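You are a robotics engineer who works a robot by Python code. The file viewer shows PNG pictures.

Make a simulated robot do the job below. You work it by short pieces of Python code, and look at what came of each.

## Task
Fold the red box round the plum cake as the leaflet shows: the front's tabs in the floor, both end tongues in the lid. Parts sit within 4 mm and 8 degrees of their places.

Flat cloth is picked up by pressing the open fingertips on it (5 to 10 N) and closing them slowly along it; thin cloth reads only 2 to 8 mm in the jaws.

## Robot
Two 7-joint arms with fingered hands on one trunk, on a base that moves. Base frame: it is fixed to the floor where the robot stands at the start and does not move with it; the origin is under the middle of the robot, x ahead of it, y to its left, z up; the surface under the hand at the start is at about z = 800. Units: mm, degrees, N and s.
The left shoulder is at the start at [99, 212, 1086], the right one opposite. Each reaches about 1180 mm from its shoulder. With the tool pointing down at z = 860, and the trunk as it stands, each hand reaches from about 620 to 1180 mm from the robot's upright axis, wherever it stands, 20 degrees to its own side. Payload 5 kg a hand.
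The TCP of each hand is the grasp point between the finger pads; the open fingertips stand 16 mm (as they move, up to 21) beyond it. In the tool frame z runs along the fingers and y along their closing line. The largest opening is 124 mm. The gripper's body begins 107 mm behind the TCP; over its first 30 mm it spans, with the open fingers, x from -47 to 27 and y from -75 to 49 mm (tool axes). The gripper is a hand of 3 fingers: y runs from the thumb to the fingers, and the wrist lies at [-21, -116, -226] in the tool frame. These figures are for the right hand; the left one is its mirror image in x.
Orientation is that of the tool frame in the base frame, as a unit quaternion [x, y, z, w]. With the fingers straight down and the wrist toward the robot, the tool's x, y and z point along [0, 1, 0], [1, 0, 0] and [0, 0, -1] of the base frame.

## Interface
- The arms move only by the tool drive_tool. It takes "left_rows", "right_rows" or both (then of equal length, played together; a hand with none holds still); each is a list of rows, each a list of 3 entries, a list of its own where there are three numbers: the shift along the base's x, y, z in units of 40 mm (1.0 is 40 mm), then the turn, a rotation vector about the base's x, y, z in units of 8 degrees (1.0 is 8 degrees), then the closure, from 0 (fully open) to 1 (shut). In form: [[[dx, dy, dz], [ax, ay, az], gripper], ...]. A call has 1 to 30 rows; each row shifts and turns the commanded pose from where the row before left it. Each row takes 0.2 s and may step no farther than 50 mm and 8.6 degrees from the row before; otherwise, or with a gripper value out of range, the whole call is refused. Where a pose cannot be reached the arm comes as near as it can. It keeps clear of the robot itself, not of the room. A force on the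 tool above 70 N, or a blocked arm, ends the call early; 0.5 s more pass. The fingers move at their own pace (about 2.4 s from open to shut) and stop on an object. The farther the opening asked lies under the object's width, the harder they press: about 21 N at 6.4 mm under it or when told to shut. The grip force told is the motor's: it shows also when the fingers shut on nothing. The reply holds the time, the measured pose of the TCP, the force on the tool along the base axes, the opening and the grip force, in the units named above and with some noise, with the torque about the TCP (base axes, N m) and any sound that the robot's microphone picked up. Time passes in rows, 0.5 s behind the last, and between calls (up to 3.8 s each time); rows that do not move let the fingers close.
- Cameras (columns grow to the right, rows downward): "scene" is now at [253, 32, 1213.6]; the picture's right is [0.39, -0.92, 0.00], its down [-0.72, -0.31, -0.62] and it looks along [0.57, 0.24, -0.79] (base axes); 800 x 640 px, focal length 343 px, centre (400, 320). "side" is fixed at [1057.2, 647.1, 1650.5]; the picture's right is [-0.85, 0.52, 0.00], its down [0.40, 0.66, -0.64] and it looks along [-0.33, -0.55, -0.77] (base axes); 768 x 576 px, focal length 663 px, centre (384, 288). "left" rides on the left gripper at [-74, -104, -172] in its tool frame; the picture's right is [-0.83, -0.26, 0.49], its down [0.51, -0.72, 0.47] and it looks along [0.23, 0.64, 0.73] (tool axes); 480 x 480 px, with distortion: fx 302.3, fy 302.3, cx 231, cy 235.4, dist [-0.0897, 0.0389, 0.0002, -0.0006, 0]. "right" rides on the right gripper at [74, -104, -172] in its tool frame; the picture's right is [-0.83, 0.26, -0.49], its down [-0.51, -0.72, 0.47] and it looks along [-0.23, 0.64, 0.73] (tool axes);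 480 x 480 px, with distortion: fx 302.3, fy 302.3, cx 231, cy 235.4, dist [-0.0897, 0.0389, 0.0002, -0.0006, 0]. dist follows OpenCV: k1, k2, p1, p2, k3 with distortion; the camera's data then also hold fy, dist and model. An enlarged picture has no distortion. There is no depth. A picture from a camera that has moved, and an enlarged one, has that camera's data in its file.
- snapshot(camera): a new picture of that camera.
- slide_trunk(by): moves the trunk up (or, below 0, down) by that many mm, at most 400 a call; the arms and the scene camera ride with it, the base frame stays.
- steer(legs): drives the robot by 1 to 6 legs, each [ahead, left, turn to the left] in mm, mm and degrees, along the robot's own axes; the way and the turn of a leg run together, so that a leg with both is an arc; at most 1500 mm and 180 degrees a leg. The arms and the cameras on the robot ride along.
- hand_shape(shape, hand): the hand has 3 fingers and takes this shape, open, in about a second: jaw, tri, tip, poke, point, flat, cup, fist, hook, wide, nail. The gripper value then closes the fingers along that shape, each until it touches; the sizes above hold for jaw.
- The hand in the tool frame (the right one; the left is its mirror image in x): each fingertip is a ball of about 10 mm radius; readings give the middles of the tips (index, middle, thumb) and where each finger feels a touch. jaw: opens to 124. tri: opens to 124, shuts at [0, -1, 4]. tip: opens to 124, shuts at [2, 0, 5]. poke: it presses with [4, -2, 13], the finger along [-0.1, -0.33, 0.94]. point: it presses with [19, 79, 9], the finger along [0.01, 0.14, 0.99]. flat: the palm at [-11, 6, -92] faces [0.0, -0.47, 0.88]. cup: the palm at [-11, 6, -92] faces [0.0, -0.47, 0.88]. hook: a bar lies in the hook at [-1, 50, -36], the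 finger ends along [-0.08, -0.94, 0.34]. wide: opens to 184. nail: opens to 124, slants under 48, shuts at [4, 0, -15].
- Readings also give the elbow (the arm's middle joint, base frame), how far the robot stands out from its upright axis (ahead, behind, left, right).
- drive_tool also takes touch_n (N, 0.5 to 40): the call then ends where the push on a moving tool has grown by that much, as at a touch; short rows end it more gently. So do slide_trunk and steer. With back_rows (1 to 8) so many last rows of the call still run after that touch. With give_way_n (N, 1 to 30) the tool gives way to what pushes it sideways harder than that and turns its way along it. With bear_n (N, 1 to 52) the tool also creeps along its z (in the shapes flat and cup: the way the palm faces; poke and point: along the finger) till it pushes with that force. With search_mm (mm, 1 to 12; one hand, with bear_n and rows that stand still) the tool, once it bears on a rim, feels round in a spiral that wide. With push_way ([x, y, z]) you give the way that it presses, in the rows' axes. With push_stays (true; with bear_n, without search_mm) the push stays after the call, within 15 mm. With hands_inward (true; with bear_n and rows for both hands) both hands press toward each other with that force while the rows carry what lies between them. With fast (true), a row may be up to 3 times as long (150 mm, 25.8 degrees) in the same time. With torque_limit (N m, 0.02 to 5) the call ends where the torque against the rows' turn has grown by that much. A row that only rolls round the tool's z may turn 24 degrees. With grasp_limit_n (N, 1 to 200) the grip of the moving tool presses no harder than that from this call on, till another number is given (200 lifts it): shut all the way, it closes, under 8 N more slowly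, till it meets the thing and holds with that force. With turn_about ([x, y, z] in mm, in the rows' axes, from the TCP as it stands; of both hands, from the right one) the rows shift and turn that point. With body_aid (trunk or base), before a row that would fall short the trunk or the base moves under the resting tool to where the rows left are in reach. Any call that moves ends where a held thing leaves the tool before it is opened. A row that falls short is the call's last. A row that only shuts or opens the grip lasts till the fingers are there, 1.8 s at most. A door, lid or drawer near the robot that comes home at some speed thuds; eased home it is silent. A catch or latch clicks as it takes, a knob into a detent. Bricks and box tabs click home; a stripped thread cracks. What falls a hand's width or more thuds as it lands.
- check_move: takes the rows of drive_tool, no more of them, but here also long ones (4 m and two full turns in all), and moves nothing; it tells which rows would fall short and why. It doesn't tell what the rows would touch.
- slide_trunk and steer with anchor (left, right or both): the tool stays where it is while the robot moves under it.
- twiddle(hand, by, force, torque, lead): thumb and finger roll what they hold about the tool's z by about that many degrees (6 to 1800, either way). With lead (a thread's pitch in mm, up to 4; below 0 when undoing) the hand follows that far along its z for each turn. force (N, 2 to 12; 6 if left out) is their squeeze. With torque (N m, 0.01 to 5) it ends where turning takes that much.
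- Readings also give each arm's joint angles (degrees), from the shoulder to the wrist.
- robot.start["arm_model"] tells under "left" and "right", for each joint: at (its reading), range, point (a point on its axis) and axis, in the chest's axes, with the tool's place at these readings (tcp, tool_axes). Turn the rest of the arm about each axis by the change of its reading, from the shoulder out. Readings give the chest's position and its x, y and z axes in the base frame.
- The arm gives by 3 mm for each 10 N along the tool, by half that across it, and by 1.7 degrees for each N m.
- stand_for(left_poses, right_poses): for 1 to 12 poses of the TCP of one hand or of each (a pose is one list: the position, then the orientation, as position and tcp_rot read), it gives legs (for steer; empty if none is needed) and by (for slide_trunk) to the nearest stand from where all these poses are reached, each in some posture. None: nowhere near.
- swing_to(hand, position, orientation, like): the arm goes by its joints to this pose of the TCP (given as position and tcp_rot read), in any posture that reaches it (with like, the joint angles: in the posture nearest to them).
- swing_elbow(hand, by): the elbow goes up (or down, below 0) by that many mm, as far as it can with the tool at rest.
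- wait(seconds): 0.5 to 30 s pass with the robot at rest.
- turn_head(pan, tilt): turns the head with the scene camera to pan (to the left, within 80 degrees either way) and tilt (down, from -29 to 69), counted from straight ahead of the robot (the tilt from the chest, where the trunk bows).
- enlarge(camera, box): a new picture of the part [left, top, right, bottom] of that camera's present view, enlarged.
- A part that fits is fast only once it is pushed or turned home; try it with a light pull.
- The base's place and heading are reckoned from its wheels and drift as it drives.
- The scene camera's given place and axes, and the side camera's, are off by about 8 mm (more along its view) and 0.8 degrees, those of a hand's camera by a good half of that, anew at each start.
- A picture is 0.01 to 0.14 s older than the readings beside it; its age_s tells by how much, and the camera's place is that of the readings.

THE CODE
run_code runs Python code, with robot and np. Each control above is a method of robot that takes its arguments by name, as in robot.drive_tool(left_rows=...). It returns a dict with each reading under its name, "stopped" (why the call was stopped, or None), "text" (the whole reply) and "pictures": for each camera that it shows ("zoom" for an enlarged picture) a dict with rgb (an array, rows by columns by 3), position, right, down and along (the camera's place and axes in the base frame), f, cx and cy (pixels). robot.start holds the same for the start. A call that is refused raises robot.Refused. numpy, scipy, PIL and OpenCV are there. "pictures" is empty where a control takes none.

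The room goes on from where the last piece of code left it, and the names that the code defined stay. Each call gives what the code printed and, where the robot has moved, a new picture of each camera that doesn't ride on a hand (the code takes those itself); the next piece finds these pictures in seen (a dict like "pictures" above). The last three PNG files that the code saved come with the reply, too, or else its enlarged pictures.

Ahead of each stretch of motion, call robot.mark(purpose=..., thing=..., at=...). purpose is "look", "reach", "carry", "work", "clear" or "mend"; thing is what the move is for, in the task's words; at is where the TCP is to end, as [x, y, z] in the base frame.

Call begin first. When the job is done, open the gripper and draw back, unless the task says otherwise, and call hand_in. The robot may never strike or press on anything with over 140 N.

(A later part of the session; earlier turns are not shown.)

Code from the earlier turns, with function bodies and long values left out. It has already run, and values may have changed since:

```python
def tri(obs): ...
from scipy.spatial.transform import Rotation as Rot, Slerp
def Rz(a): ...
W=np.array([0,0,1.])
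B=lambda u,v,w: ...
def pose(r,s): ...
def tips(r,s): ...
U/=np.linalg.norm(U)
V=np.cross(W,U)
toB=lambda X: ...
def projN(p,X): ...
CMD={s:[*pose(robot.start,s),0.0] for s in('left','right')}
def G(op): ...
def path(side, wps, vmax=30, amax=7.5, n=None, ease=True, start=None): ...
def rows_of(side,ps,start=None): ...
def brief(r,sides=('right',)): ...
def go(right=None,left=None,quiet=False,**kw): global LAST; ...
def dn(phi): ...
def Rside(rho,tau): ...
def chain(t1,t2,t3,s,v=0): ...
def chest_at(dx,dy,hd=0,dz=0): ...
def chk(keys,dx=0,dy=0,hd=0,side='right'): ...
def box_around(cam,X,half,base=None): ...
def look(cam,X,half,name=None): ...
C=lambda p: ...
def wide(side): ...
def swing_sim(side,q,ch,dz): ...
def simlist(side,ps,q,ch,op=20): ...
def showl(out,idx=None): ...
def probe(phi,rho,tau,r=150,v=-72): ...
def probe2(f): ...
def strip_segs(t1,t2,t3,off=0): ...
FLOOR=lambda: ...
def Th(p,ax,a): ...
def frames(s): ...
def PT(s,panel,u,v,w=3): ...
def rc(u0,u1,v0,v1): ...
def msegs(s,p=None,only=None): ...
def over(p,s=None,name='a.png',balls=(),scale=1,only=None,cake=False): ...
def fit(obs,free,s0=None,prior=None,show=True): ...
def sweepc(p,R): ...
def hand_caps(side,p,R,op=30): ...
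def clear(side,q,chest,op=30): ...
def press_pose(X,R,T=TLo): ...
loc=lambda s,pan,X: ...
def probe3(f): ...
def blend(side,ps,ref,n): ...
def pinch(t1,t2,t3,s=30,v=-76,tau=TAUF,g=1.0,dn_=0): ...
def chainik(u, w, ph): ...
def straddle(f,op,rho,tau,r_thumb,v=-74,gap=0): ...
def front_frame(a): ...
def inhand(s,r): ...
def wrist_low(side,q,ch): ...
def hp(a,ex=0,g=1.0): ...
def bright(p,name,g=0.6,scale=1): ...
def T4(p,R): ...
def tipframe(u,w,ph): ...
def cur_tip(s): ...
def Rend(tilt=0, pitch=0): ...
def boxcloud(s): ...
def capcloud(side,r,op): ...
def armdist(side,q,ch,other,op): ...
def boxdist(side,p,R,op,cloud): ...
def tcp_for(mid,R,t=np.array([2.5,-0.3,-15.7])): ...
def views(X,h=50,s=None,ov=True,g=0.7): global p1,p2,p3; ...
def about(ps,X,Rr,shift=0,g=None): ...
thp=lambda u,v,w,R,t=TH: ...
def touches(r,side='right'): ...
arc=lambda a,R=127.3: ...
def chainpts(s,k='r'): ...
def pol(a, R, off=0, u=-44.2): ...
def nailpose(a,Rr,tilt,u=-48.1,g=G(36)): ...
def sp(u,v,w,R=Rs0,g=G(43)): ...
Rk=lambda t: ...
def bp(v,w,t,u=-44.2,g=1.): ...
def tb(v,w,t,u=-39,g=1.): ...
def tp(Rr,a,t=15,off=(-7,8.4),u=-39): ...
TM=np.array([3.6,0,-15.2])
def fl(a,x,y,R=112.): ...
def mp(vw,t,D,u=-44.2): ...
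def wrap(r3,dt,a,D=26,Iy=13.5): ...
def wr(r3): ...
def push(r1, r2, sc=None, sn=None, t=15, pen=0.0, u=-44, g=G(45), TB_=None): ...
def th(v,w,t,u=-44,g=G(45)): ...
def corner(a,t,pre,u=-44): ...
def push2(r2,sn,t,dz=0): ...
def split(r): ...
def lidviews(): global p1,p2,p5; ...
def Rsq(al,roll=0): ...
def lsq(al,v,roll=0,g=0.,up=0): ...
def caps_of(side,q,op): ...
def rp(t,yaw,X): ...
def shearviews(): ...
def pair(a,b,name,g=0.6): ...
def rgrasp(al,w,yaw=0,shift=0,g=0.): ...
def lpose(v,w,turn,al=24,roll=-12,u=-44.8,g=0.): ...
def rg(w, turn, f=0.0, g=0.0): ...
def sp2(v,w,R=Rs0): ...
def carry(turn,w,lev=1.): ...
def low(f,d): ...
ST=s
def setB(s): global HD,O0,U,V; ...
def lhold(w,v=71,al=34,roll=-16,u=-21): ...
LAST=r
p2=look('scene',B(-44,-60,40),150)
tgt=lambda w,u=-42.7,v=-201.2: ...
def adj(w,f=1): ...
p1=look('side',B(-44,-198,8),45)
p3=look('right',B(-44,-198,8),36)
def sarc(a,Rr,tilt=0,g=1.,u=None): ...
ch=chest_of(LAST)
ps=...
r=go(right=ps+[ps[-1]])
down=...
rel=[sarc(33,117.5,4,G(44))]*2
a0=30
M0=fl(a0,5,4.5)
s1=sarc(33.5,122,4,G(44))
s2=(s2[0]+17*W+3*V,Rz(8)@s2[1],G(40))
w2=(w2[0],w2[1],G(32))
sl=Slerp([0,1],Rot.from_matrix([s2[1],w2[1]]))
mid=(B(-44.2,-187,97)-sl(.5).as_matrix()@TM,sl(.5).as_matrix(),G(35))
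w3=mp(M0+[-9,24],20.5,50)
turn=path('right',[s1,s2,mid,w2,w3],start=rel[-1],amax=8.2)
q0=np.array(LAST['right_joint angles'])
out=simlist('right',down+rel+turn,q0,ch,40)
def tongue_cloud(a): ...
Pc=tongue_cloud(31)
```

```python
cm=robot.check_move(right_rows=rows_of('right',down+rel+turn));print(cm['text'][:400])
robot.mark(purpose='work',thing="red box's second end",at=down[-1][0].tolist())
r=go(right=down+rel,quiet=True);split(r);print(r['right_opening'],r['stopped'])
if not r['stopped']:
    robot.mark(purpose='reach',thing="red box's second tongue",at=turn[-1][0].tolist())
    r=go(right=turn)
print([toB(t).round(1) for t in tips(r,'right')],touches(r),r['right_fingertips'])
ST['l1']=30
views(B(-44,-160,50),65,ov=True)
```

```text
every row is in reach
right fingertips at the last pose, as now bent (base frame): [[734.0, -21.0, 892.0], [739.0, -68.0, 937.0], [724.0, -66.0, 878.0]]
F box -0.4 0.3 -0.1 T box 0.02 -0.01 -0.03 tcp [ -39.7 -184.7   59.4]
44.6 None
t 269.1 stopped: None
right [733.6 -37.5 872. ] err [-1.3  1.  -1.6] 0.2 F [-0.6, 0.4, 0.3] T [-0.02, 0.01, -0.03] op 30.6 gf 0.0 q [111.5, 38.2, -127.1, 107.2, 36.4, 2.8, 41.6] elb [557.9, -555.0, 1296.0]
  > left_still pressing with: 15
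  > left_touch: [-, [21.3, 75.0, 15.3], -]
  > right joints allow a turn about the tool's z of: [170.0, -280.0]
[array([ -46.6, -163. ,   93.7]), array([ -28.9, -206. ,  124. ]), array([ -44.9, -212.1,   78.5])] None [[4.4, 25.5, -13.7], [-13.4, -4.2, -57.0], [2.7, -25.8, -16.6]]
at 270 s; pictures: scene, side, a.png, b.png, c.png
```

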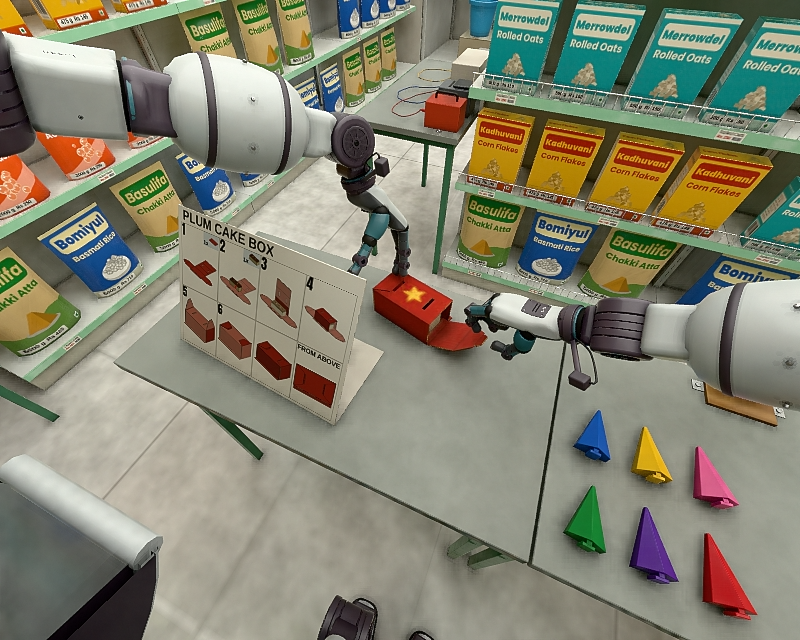

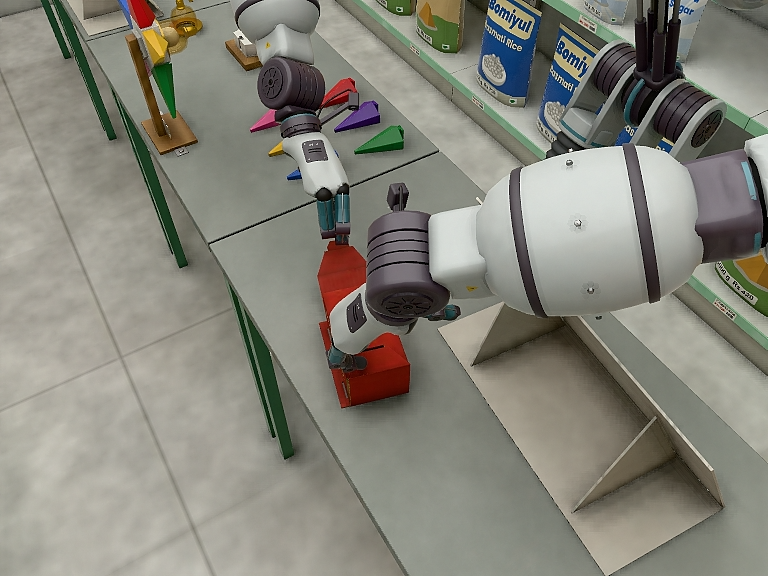

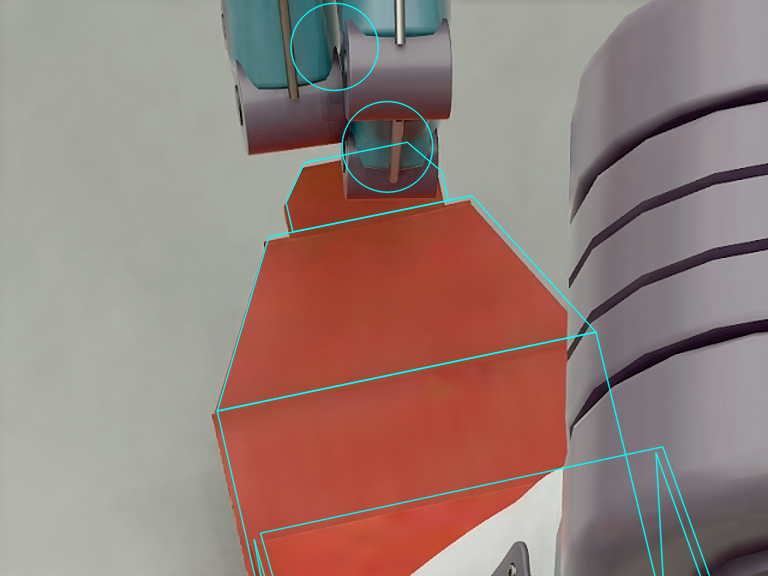

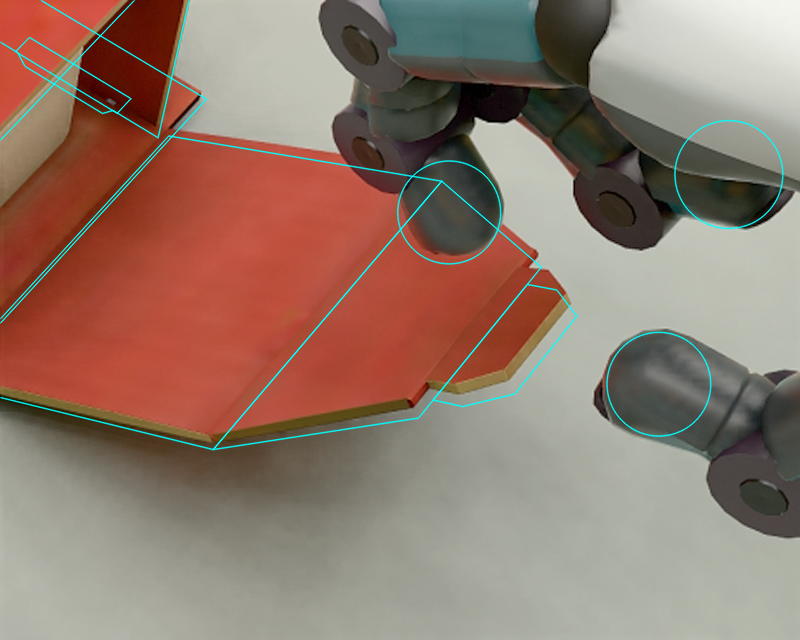

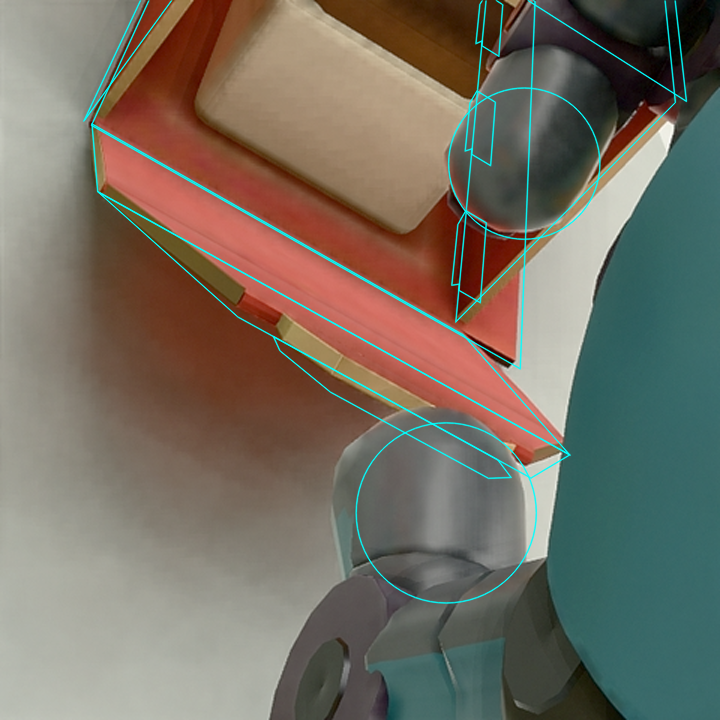

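```python
obs=[(p1,(214,413),'endl',(-88.2,155,3)),(p1,(264,241),'flapl',(-68,192,3)),(p1,(470,199),'flapl',(-20.5,192,3)),(p1,(303,165),'tonguel',(-56.2,207.3,3)),
(p2,(213,436),'endl',(0,155,3)),(p2,(215,446),'endl',(0,155,0)),(p2,(410,399),'flapl',(-20.5,192,3)),(p2,(415,407),'flapl',(-20.5,192,0)),(p2,(506,370),'tonguel',(-32.2,207.3,3)),(p2,(511,378),'tonguel',(-32.2,207.3,0)),(p2,(535,252),'flapl',(-68,192,3)),(p2,(565,293),'tonguel',(-56.2,207.3,3)),(p2,(171,131),'endl',(-88.2,80,3)),
(p3,(107/1.5,183/1.5),'endl',(0,155,3)),(p3,(98/1.5,192/1.5),'endl',(0,155,0)),(p3,(246/1.5,289/1.5),'flapl',(-20.5,192,3)),(p3,(237/1.5,302/1.5),'flapl',(-20.5,192,0)),(p3,(341/1.5,357/1.5),'tonguel',(-32.2,207.3,3)),(p3,(331/1.5,372/1.5),'tonguel',(-32.2,207.3,0))]
pri={'x':(ST['x'],2),'y':(ST['y'],2),'yaw':(ST['yaw'],1),'l2':(0,15),'l3':(0,15)}
s=fit(obs,'l1 l2 l3 x y yaw',dict(ST,l1=30,l2=0,l3=0),prior=pri)
print(chainpts(s,'l'),toB(PT(s,'tonguel',-44.2,207.3,1.5)),toB(PT(s,'tonguel',-44.2,192,1.5)),toB(PT(s,'endl',-44.2,80,1.5)))
for p,n in((p1,'a'),(p2,'b'),(p3,'c')):
    q_=dict(p);q_['rgb']=255*(p['rgb']/255.)**0.7
    over(q_,s,n+'.png',scale=1.5 if p is p3 else 1,balls=tips(LAST,'right')[[0,2]])
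```

```text
{'l1': 31.0, 'l2': 1.9, 'l3': 2.1, 'x': 741.4, 'y': 151.0, 'yaw': 163.7} res [-1, 0, 3, -4, 1, -2, 1, -3, -6, 1, -3, 2, -1, 0, -1, 4, -2, 0, -2, 4, -1, -2, 2, 1, -2, -1, 2, -1, 1, 4, 7, 2, 5, 6, 9, -1, 7, 3, 1, 0, 0, 0, 0]
[array([144.3,  40.1]), array([175.3,  60.3]), array([187.9,  69.1])] [ -43.4 -186.8   69.1] [ -43.3 -174.3   60.3] [-42.4 -78.9   1.5]
at 270 s; pictures: a.png, b.png, c.png
```

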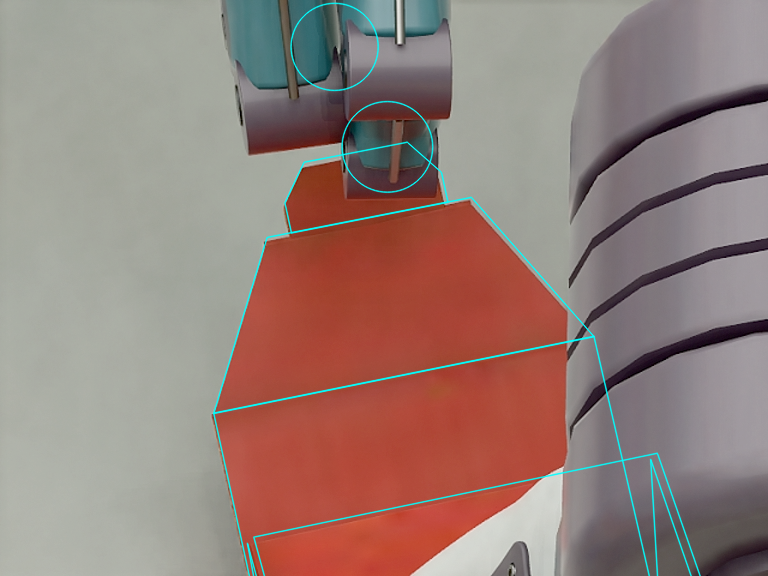

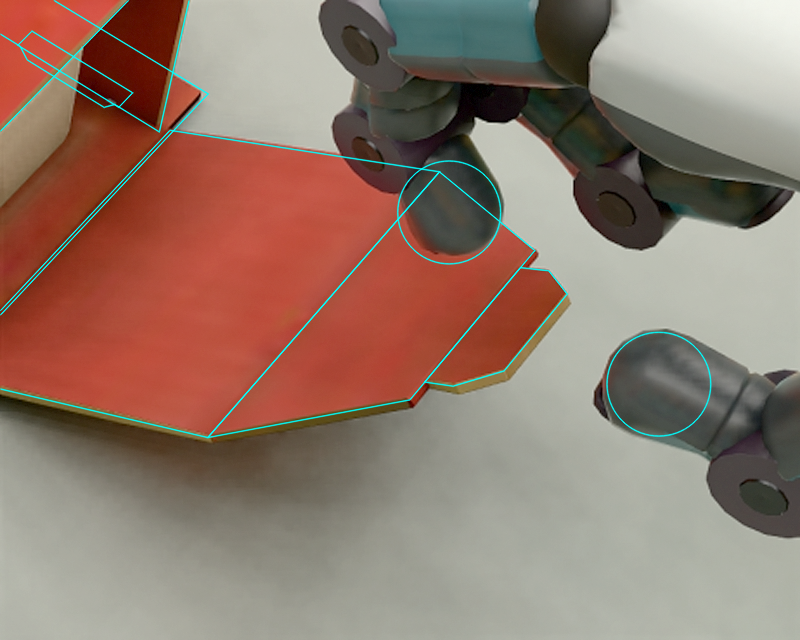

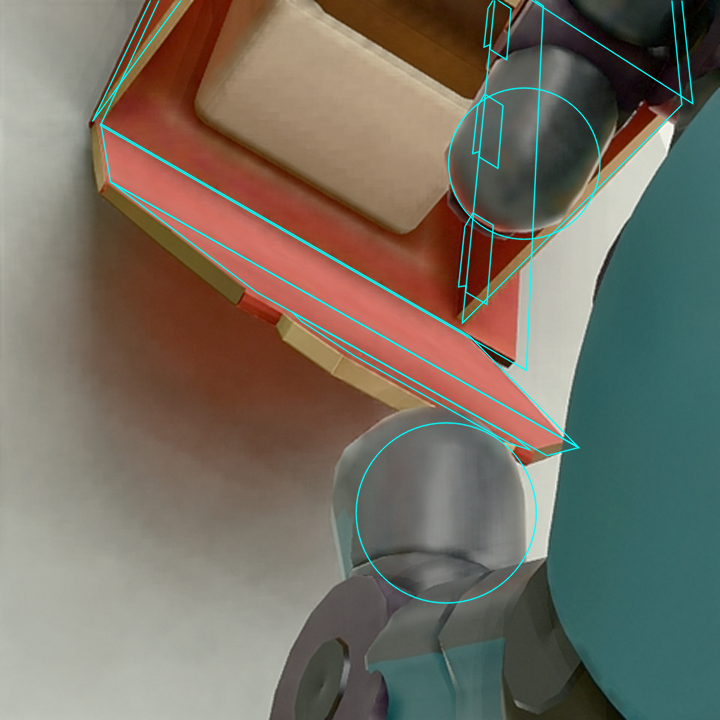

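```python
ST.update(x=740.6,y=150.8,yaw=163.9,l1=31,l2=1.9,l3=2.1);setB(ST)
print(toB(PT(s,'tonguel',-44.2,207.3,1.5)),toB(PT(s,'tonguel',-44.2,192,1.5)))
CMD['right'][0]=pose(LAST,'right')[0]
a0=31.7;M0=fl(a0,5,4.5);t0=18.2
print(toB(CMD['right'][0]+CMD['right'][1]@TM),M0)
ps=path('right',[mp(M0+[-7,8],t0,50),mp(M0+[-1,0.5],t0,50)],amax=8,n=5)
robot.mark(purpose='reach',thing="red box's second tongue",at=ps[-1][0].tolist())
r=go(right=ps)
print([toB(t).round(1) for t in tips(r,'right')],touches(r),r['right_fingertips'])
views(B(-44,-180,60),50,ov=True)
```

```text
[ -43.9 -187.5   69.1] [ -43.8 -175.    60.3]
[ -46.3 -188.2   86.2] [-177.2   66.7]
t 271.8 stopped: None
right [740.3 -28.5 851.7] err [ 2.1  0.5 -1.1] 0.2 F [0.0, -0.1, -0.1] T [-0.02, 0.01, 0.0] op 30.6 gf 0.1 q [110.8, 35.5, -127.9, 104.7, 36.8, 2.1, 42.1] elb [572.5, -535.2, 1295.0]
  > left_still pressing with: 15
  > left_touch: [-, [21.9, 75.3, 16.4], -]
  > right joints allow a turn about the tool's z of: [170.0, -280.0]
[array([ -43.2, -152.5,   72.7]), array([ -25.3, -194.2,  104.5]), array([ -41.4, -202.1,   59.3])] None [[4.4, 25.5, -13.7], [-13.4, -4.2, -57.0], [2.7, -25.8, -16.6]]
at 272 s; pictures: scene, side, a.png, b.png, c.png
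```

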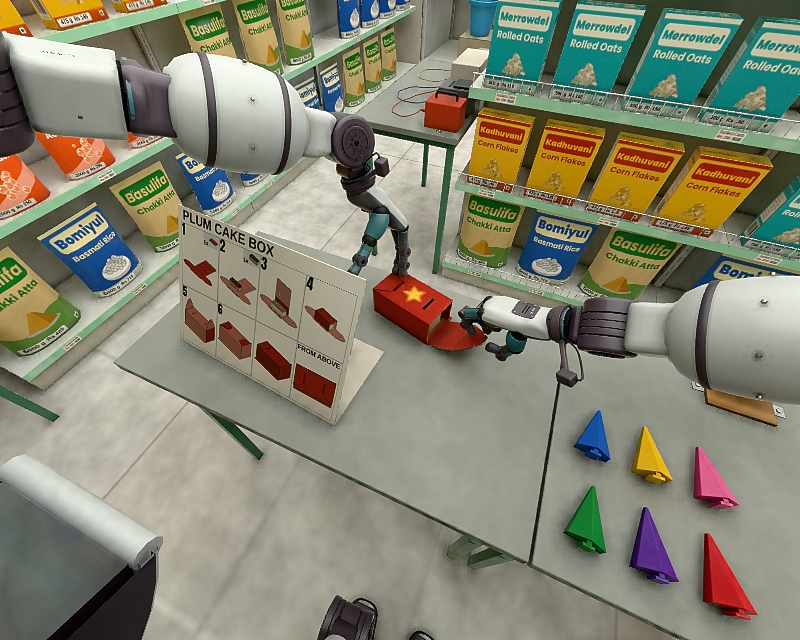

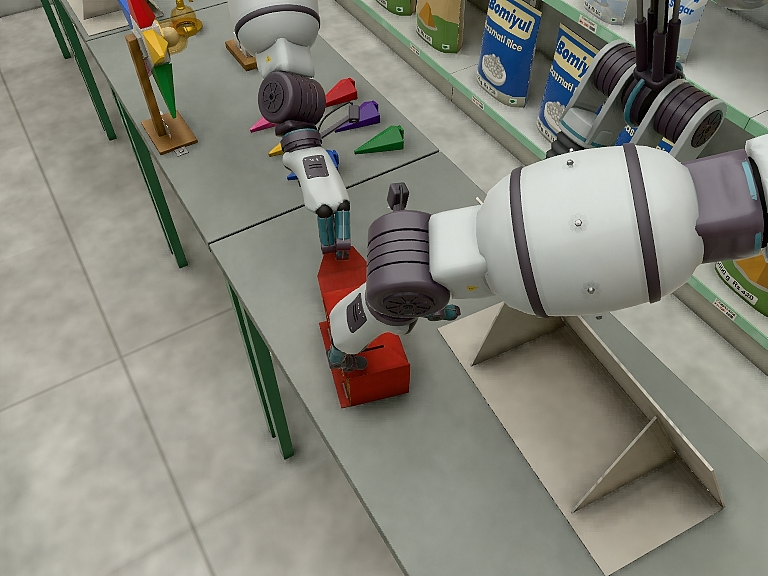

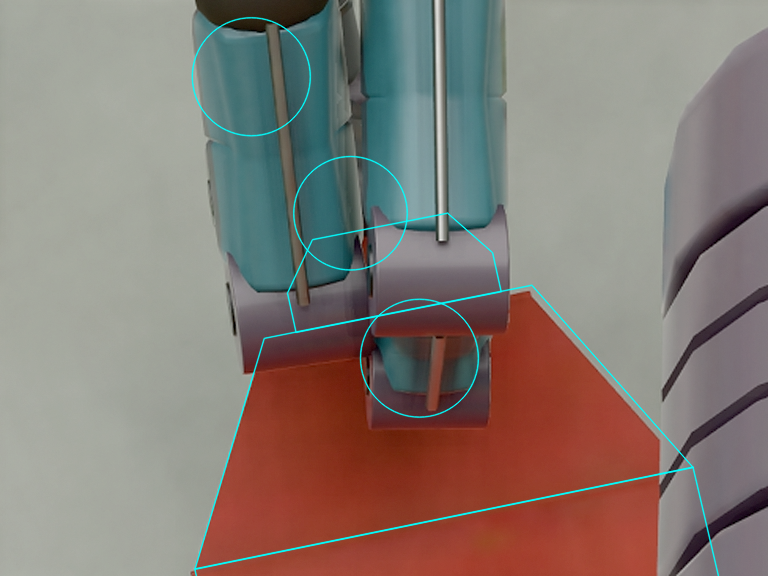

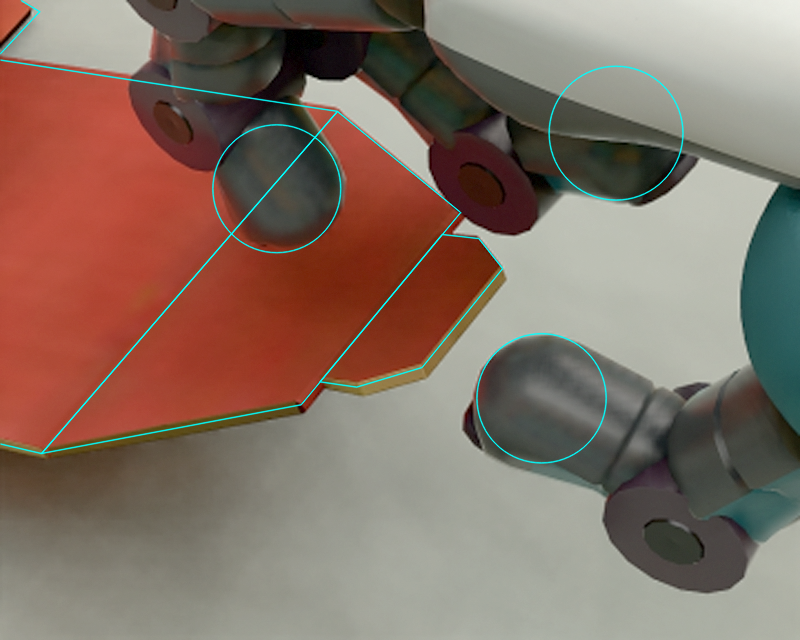

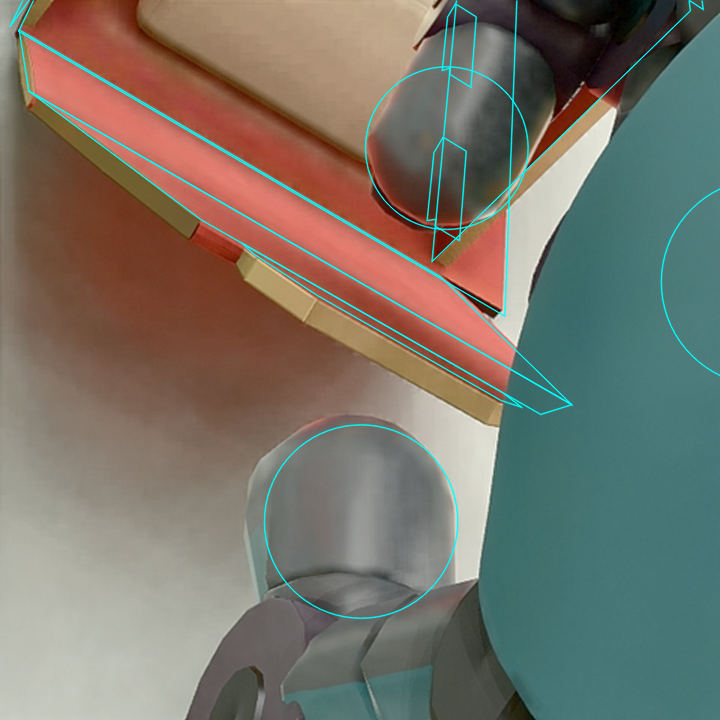

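```python
CMD['right'][0]=pose(LAST,'right')[0]
K=np.array([(31,10.5,31.3,13.7),(45,11.3,25,13.8),(60,12.2,17.5,13.6),(75,13.1,10,13.2),(90,14,4,12.7),(100,15,1,12.4)])
ps=[wr(31)]*3+[wr(x) for x in (34,39,45,51,57,63,69,75,80,85,88,90)]
robot.mark(purpose='work',thing="red box's second tongue",at=ps[-1][0].tolist())
r=go(right=ps+[ps[-1]]*2)
print([toB(t).round(1) for t in tips(r,'right')],touches(r),r['right_fingertips']);split(r)
views(B(-44,-180,20),50,ov=False)
```

```text
t 275.7 stopped: None
right [731.9 -46.4 808.3] err [-1.8 -1.8  1.1] 0.2 F [-1.1, -4.6, 0.4] T [0.04, 0.02, 0.0] op 5.4 gf 0.2 q [123.5, 17.3, -146.9, 102.2, 56.4, -1.2, 40.1] elb [622.1, -405.0, 1391.7]
  > left_mean force: [-1.28, 2.01, 15.27]
  > left_still pressing with: 15
  > left_touch: [-, [21.8, 75.4, 16.6], -]
  > right_mean force: [-0.91, -4.32, 1.01]
  > right_touch: [[11.4, 4.2, -4.9], -, [2.0, -10.2, -14.7]]
  > right joints allow a turn about the tool's z of: [160.0, 0.0]
[array([ -47.8, -181.6,   22.7]), array([ -28.7, -195.4,   67.4]), array([ -44.2, -211.2,   23.7])] [array([ -53.3, -187.6,   13.1]), array([ -43.9, -201.7,   23.3])] [[5.9, 9.9, -14.7], [-13.2, -5.2, -59.0], [2.4, -19.7, -14.8]]
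F box 0.3 -4.4 1.0 T box 0.03 0.03 0.0 tcp [ -41.9 -191.9    8.3]
at 278 s; pictures: scene, side, a.png, b.png, c.png
```

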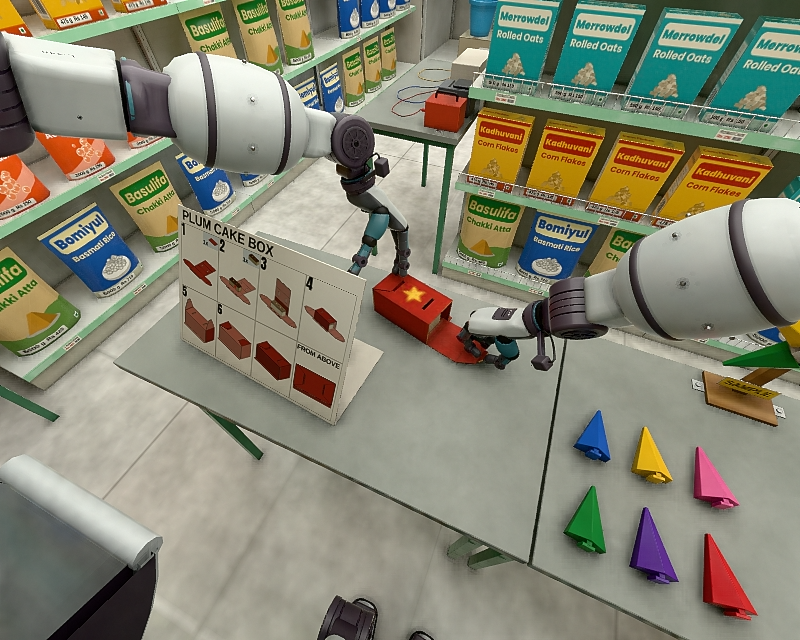

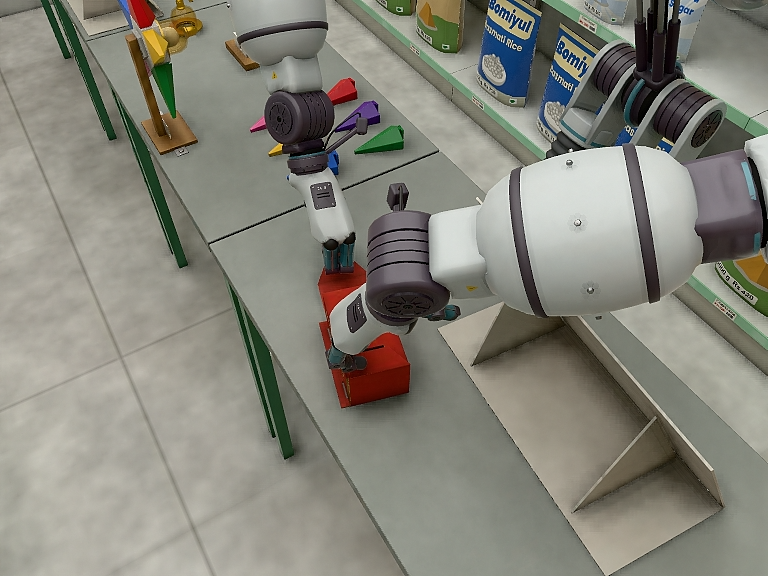

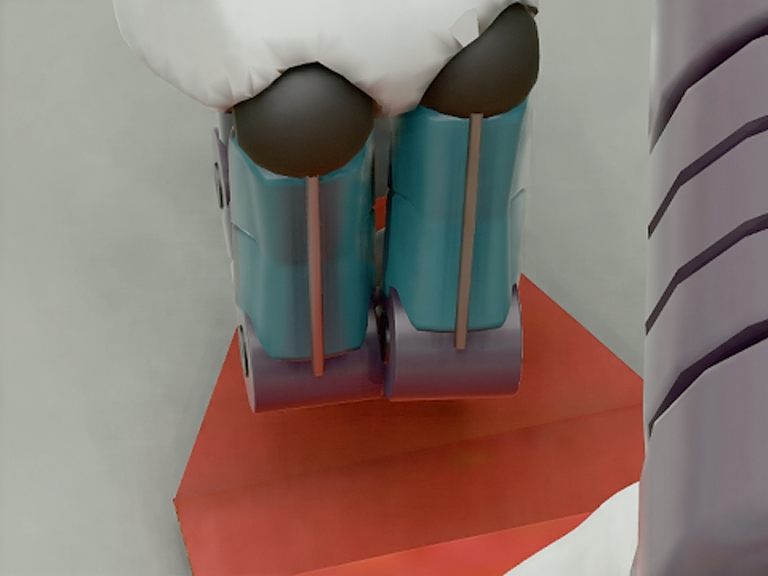

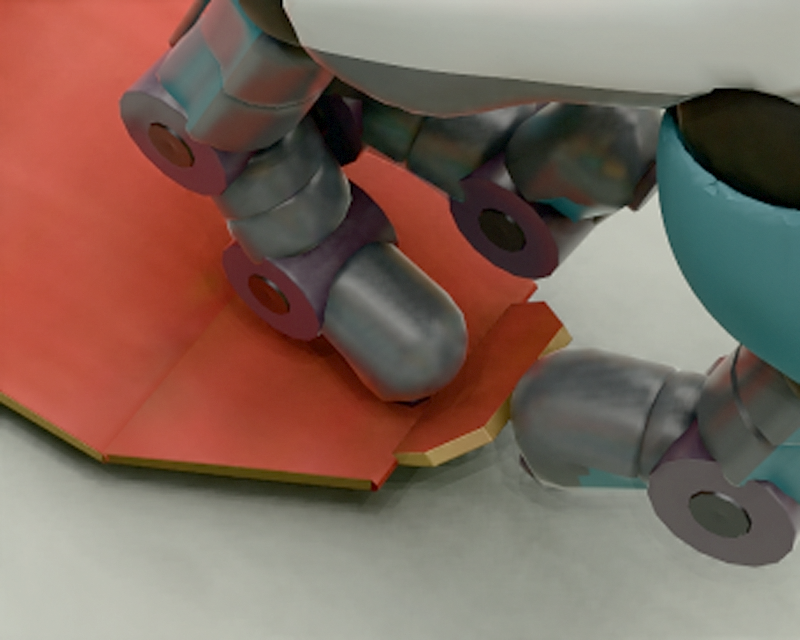

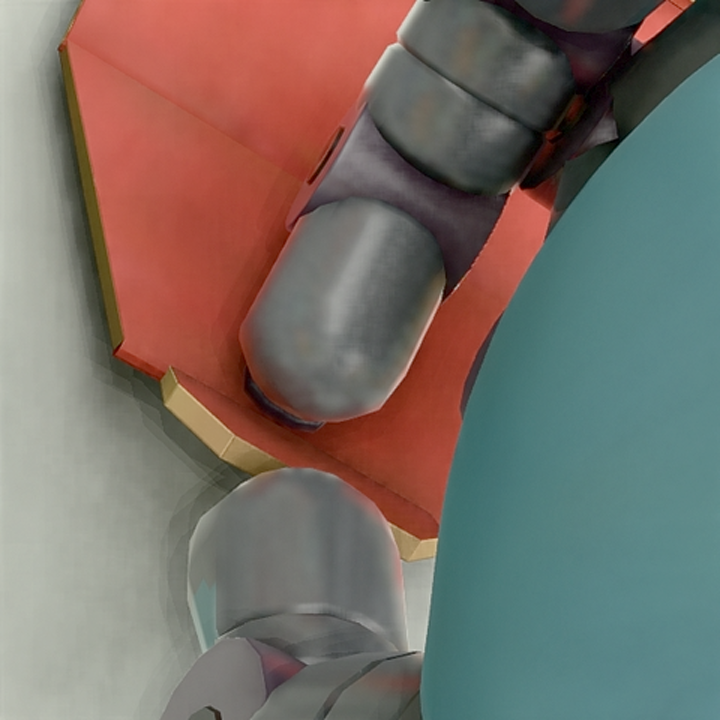

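```python
c=tuple(CMD['right'])
robot.mark(purpose='work',thing="red box's second tongue",at=c[0].tolist())
r=go(right=[(c[0],c[1],G(26))]*2)
print([toB(t).round(1) for t in tips(r,'right')],touches(r),r['right_fingertips']);split(r)
views(B(-44,-180,20),50,ov=False)
```

```text
t 279.9 stopped: None
right [733.  -44.6 807.8] err [-0.7  0.   0.6] 0.3 F [-0.3, 0.6, -0.7] T [0.0, -0.02, 0.01] op 27.1 gf 0.1 q [123.5, 17.2, -146.8, 102.2, 56.4, -1.2, 40.1] elb [624.3, -402.9, 1390.6]
  > left_mean force: [-0.55, 1.73, 15.78]
  > left_still pressing with: 15
  > left_touch: [-, [20.8, 74.2, 15.9], -]
  > right_mean force: [-0.33, -1.18, 0.41]
  > right joints allow a turn about the tool's z of: [160.0, 0.0]
[array([ -44.9, -165.9,   22.2]), array([ -28.1, -192.4,   65.3]), array([ -43.1, -213.7,   24.9])] None [[3.5, 23.5, -15.1], [-13.3, -4.2, -57.4], [1.8, -24.3, -16.4]]
F box 0.0 -1.2 0.4 T box 0.01 -0.02 0.01 tcp [ -41.3 -189.8    7.8]
at 280 s; pictures: scene, side, a.png, b.png, c.png
```

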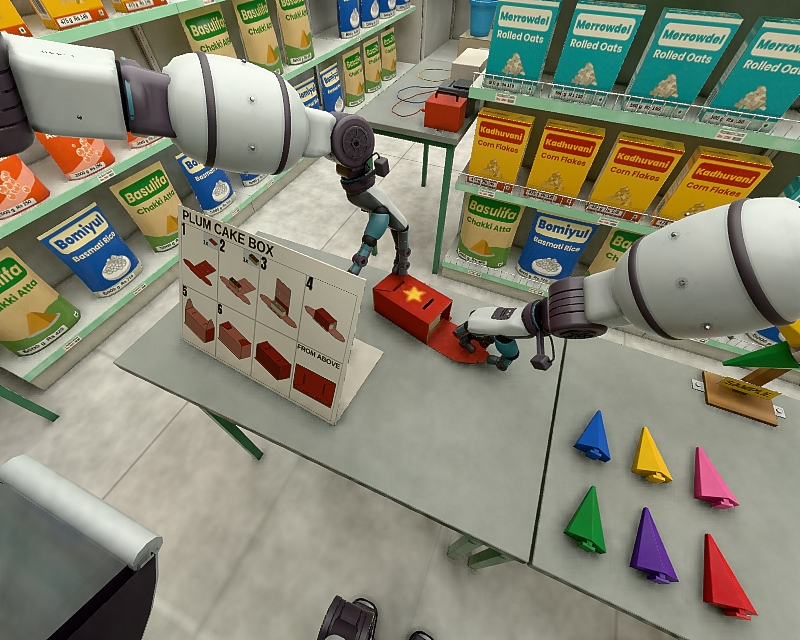

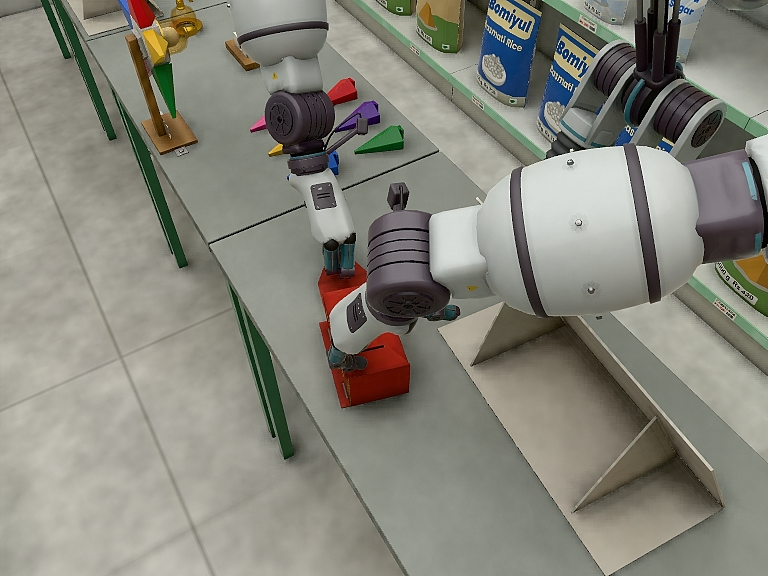

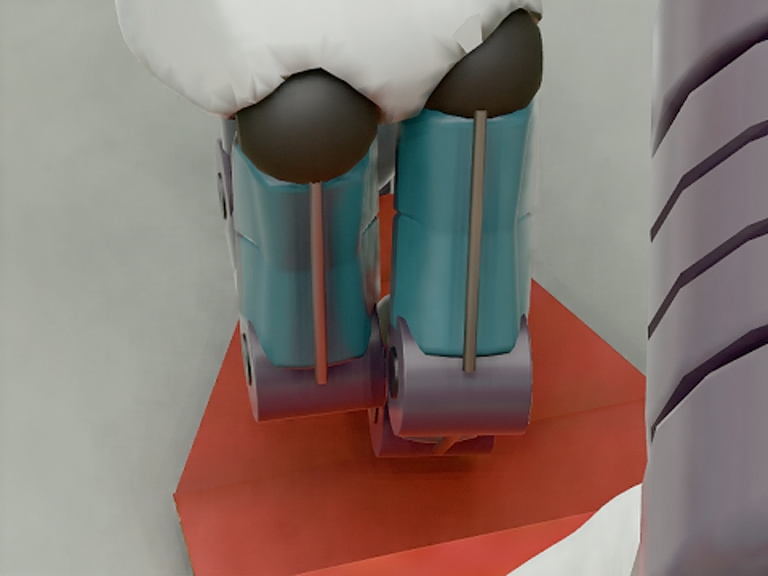

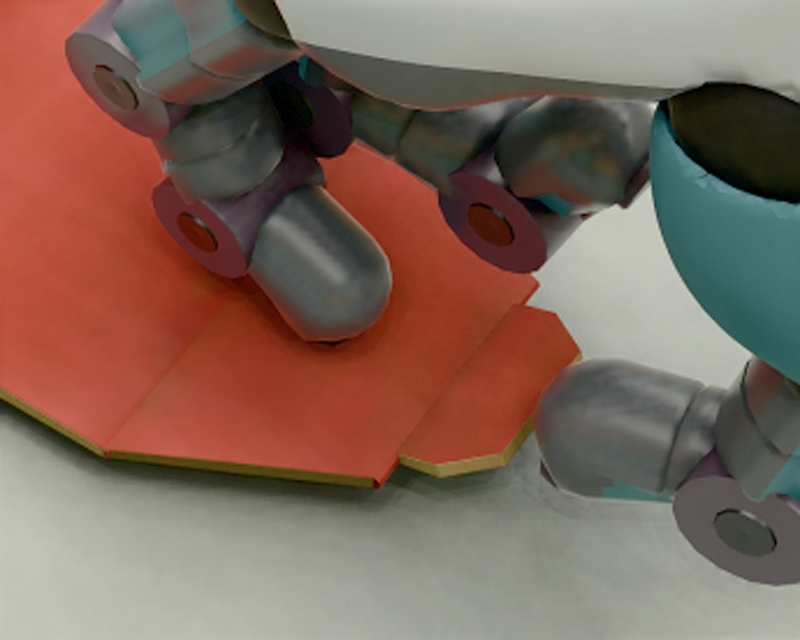

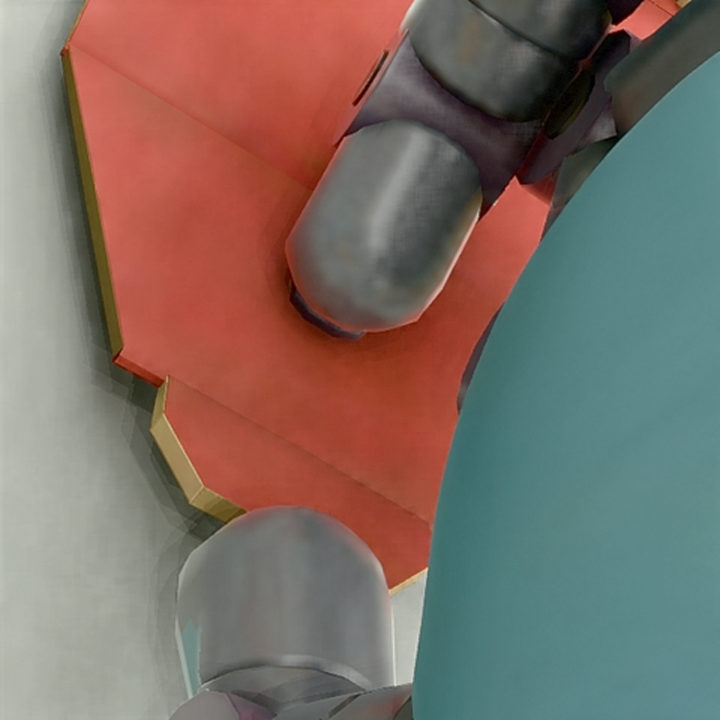

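```python
obs=[(p1,(174,494),'endl',(-88.2,155,3)),
(p2,(105,451),'endl',(0,155,3)),(p2,(376,478),'flapl',(-20.5,192,3)),(p2,(377,487),'flapl',(-20.5,192,0)),(p2,(500,454),'tonguel',(-32.2,207.3,3)),(p2,(505,464),'tonguel',(-32.2,207.3,0)),(p2,(438,464),'tonguel',(-26,199,3)),(p2,(555,314),'tonguel',(-62.4,199,3)),(p2,(538,282),'flapl',(-68,192,3)),(p2,(580,352),'tonguel',(-56.2,207.3,3)),
(p3,(69/1.5,47/1.5),'endl',(0,155,3)),(p3,(122/1.5,349/1.5),'flapl',(-20.5,192,3)),(p3,(203/1.5,485/1.5),'tonguel',(-32.2,207.3,3)),(p3,(189/1.5,503/1.5),'tonguel',(-32.2,207.3,0)),(p3,(164/1.5,413/1.5),'tonguel',(-26,199,3))]
pri={'x':(ST['x'],1.5),'y':(ST['y'],1.5),'yaw':(ST['yaw'],0.7)}
s=fit(obs,'l1 l2 l3 x y yaw',dict(ST,l1=5,l2=3,l3=25),prior=pri)
print(chainpts(s,'l'),toB(PT(s,'tonguel',-44.2,207.3,0)),toB(PT(s,'tonguel',-44.2,207.3,3)),toB(PT(s,'tonguel',-44.2,192,1.5)),toB(PT(s,'endl',-44.2,80,1.5)))
for t in tips(LAST,'right'): print(loc(s,'tonguel',t).round(1))
print(toB(tri([(C(p2),505,464),(C(p3),189/1.5,503/1.5)])[0]),toB(tri([(C(p2),376,478),(C(p3),122/1.5,349/1.5)])[0]))
print(np.degrees(Rot.from_matrix(pose(LAST,'right')[1]@Rend(0).T).as_rotvec())@np.c_[U,V,W])
for p,n in((p2,'b'),(p3,'c')):
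    q_=dict(p);q_['rgb']=255*(p['rgb']/255.)**0.7
    over(q_,s,n+'.png',scale=1.5 if p is p3 else 1,balls=tips(LAST,'right')[[0,2]])
```

```text
{'l1': 4.3, 'l2': 4.7, 'l3': 17.6, 'x': 742.3, 'y': 151.5, 'yaw': 163.4} res [0, 0, -4, 4, 1, 1, -1, 4, 0, 0, -1, 4, -6, 3, 1, 0, 0, -1, 1, 1, 0, -3, 7, 1, 7, 0, 6, 1, 4, -3, 1, 0, -1]
[array([154.8,   7.1]), array([191.3,  12.9]), array([205. ,  19.7])] [ -44.2 -204.9   18.4] [ -44.2 -203.6   21.1] [ -44.1 -190.6   12.9] [-43.2 -79.3   1.5]
[-43.2 174.2  20.9]
[-60.2 216.9  47.7]
[-45.5 218.    1.9]
[ -56.9 -205.1   19.4] [ -68.5 -190.3   14.6]
[-1.6 -0.1  0.2]
at 280 s; pictures: b.png, c.png
```

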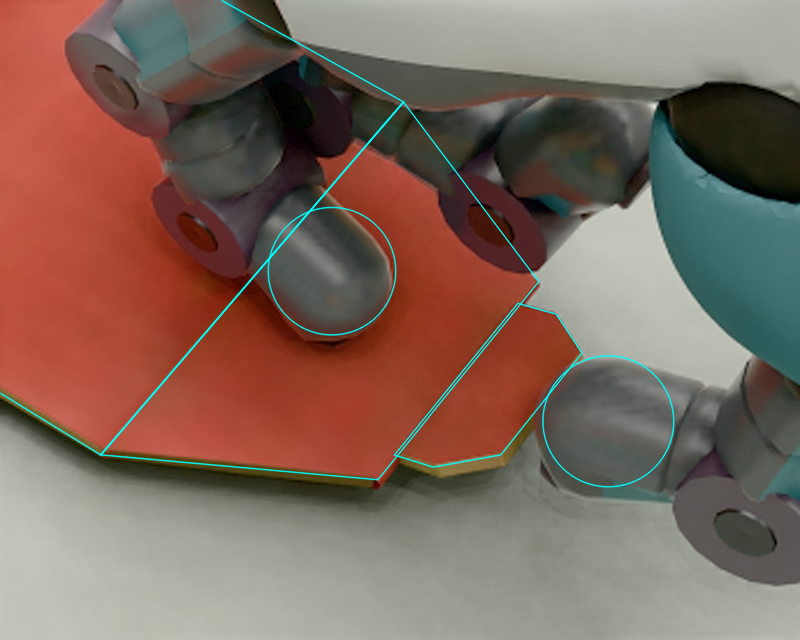

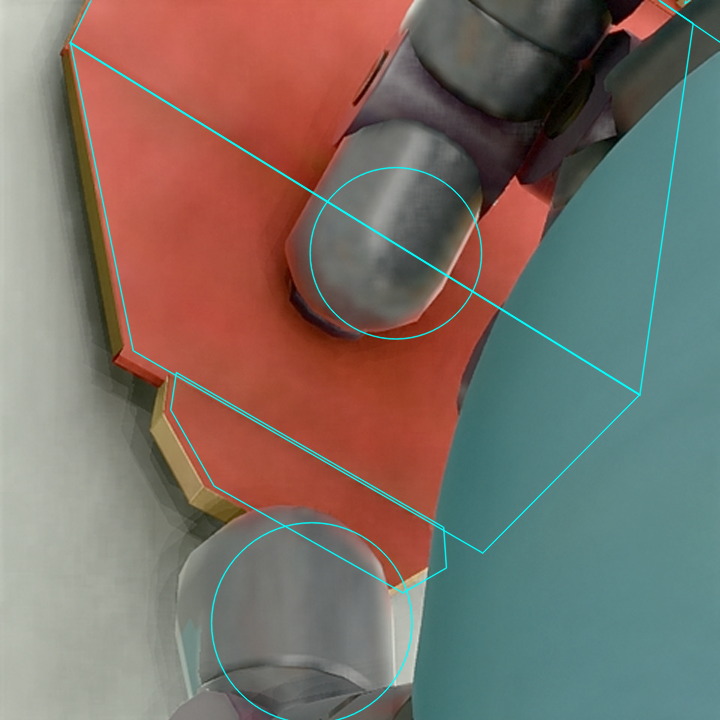

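```python
CMD['right'][0]=pose(LAST,'right')[0]
TB=np.array([2.0,-24.2,-16.5])
def th(v,w,t,u=-43.3,g=G(26)): R=Rend(t);return (B(u,v,w)-R@TB,R,g)
print(toB(CMD['right'][0]+CMD['right'][1]@TB))
ps=[th(-213.1,25.5,-2.8),th(-211.7,25.9,-3.8),th(-209.8,25.9,-4.3),th(-207.6,25.4,-4.3),th(-205,24.5,-3.5),th(-202.2,23.2,-2.5),th(-199.3,21.8,-1),th(-196.6,20.6,0)]
robot.mark(purpose='work',thing="red box's second tongue",at=ps[-1][0].tolist())
r=go(right=ps+[ps[-1]]*2)
print([toB(t).round(1) for t in tips(r,'right')],touches(r),r['right_fingertips']);split(r)
views(B(-44,-185,15),45,ov=False)
```

```text
[ -43.3 -213.5   25.1]
t 282.4 stopped: None
right [737.4 -28.5 804.5] err [-0.5 -0.7  0.4] 0.3 F [-2.0, -2.8, 0.8] T [0.02, -0.05, -0.03] op 26.1 gf 0.1 q [116.5, 23.1, -136.2, 101.0, 78.8, -9.3, 10.6] elb [615.3, -446.2, 1336.2]
  > left_mean force: [-0.36, 2.02, 15.89]
  > left_still pressing with: 15
  > left_touch: [-, [20.9, 74.3, 15.4], -]
  > right_mean force: [-1.94, -4.16, 2.96]
  > right_touch: [-, -, [-1.6, -12.3, -7.0]]
  > right joints allow a turn about the tool's z of: [0.0, 0.0]
[array([ -45.1, -149.7,   19.6]), array([ -28.5, -177.4,   61.9]), array([ -44.6, -194.1,   22.9])] [array([ -40. , -185.5,   11.5])] [[3.5, 23.5, -15.1], [-13.3, -4.2, -57.4], [2.9, -20.9, -18.4]]
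F box -0.7 -4.5 3.0 T box 0.03 -0.04 -0.03 tcp [ -41.6 -173.2    4.5]
at 285 s; pictures: scene, side, a.png, b.png, c.png
```

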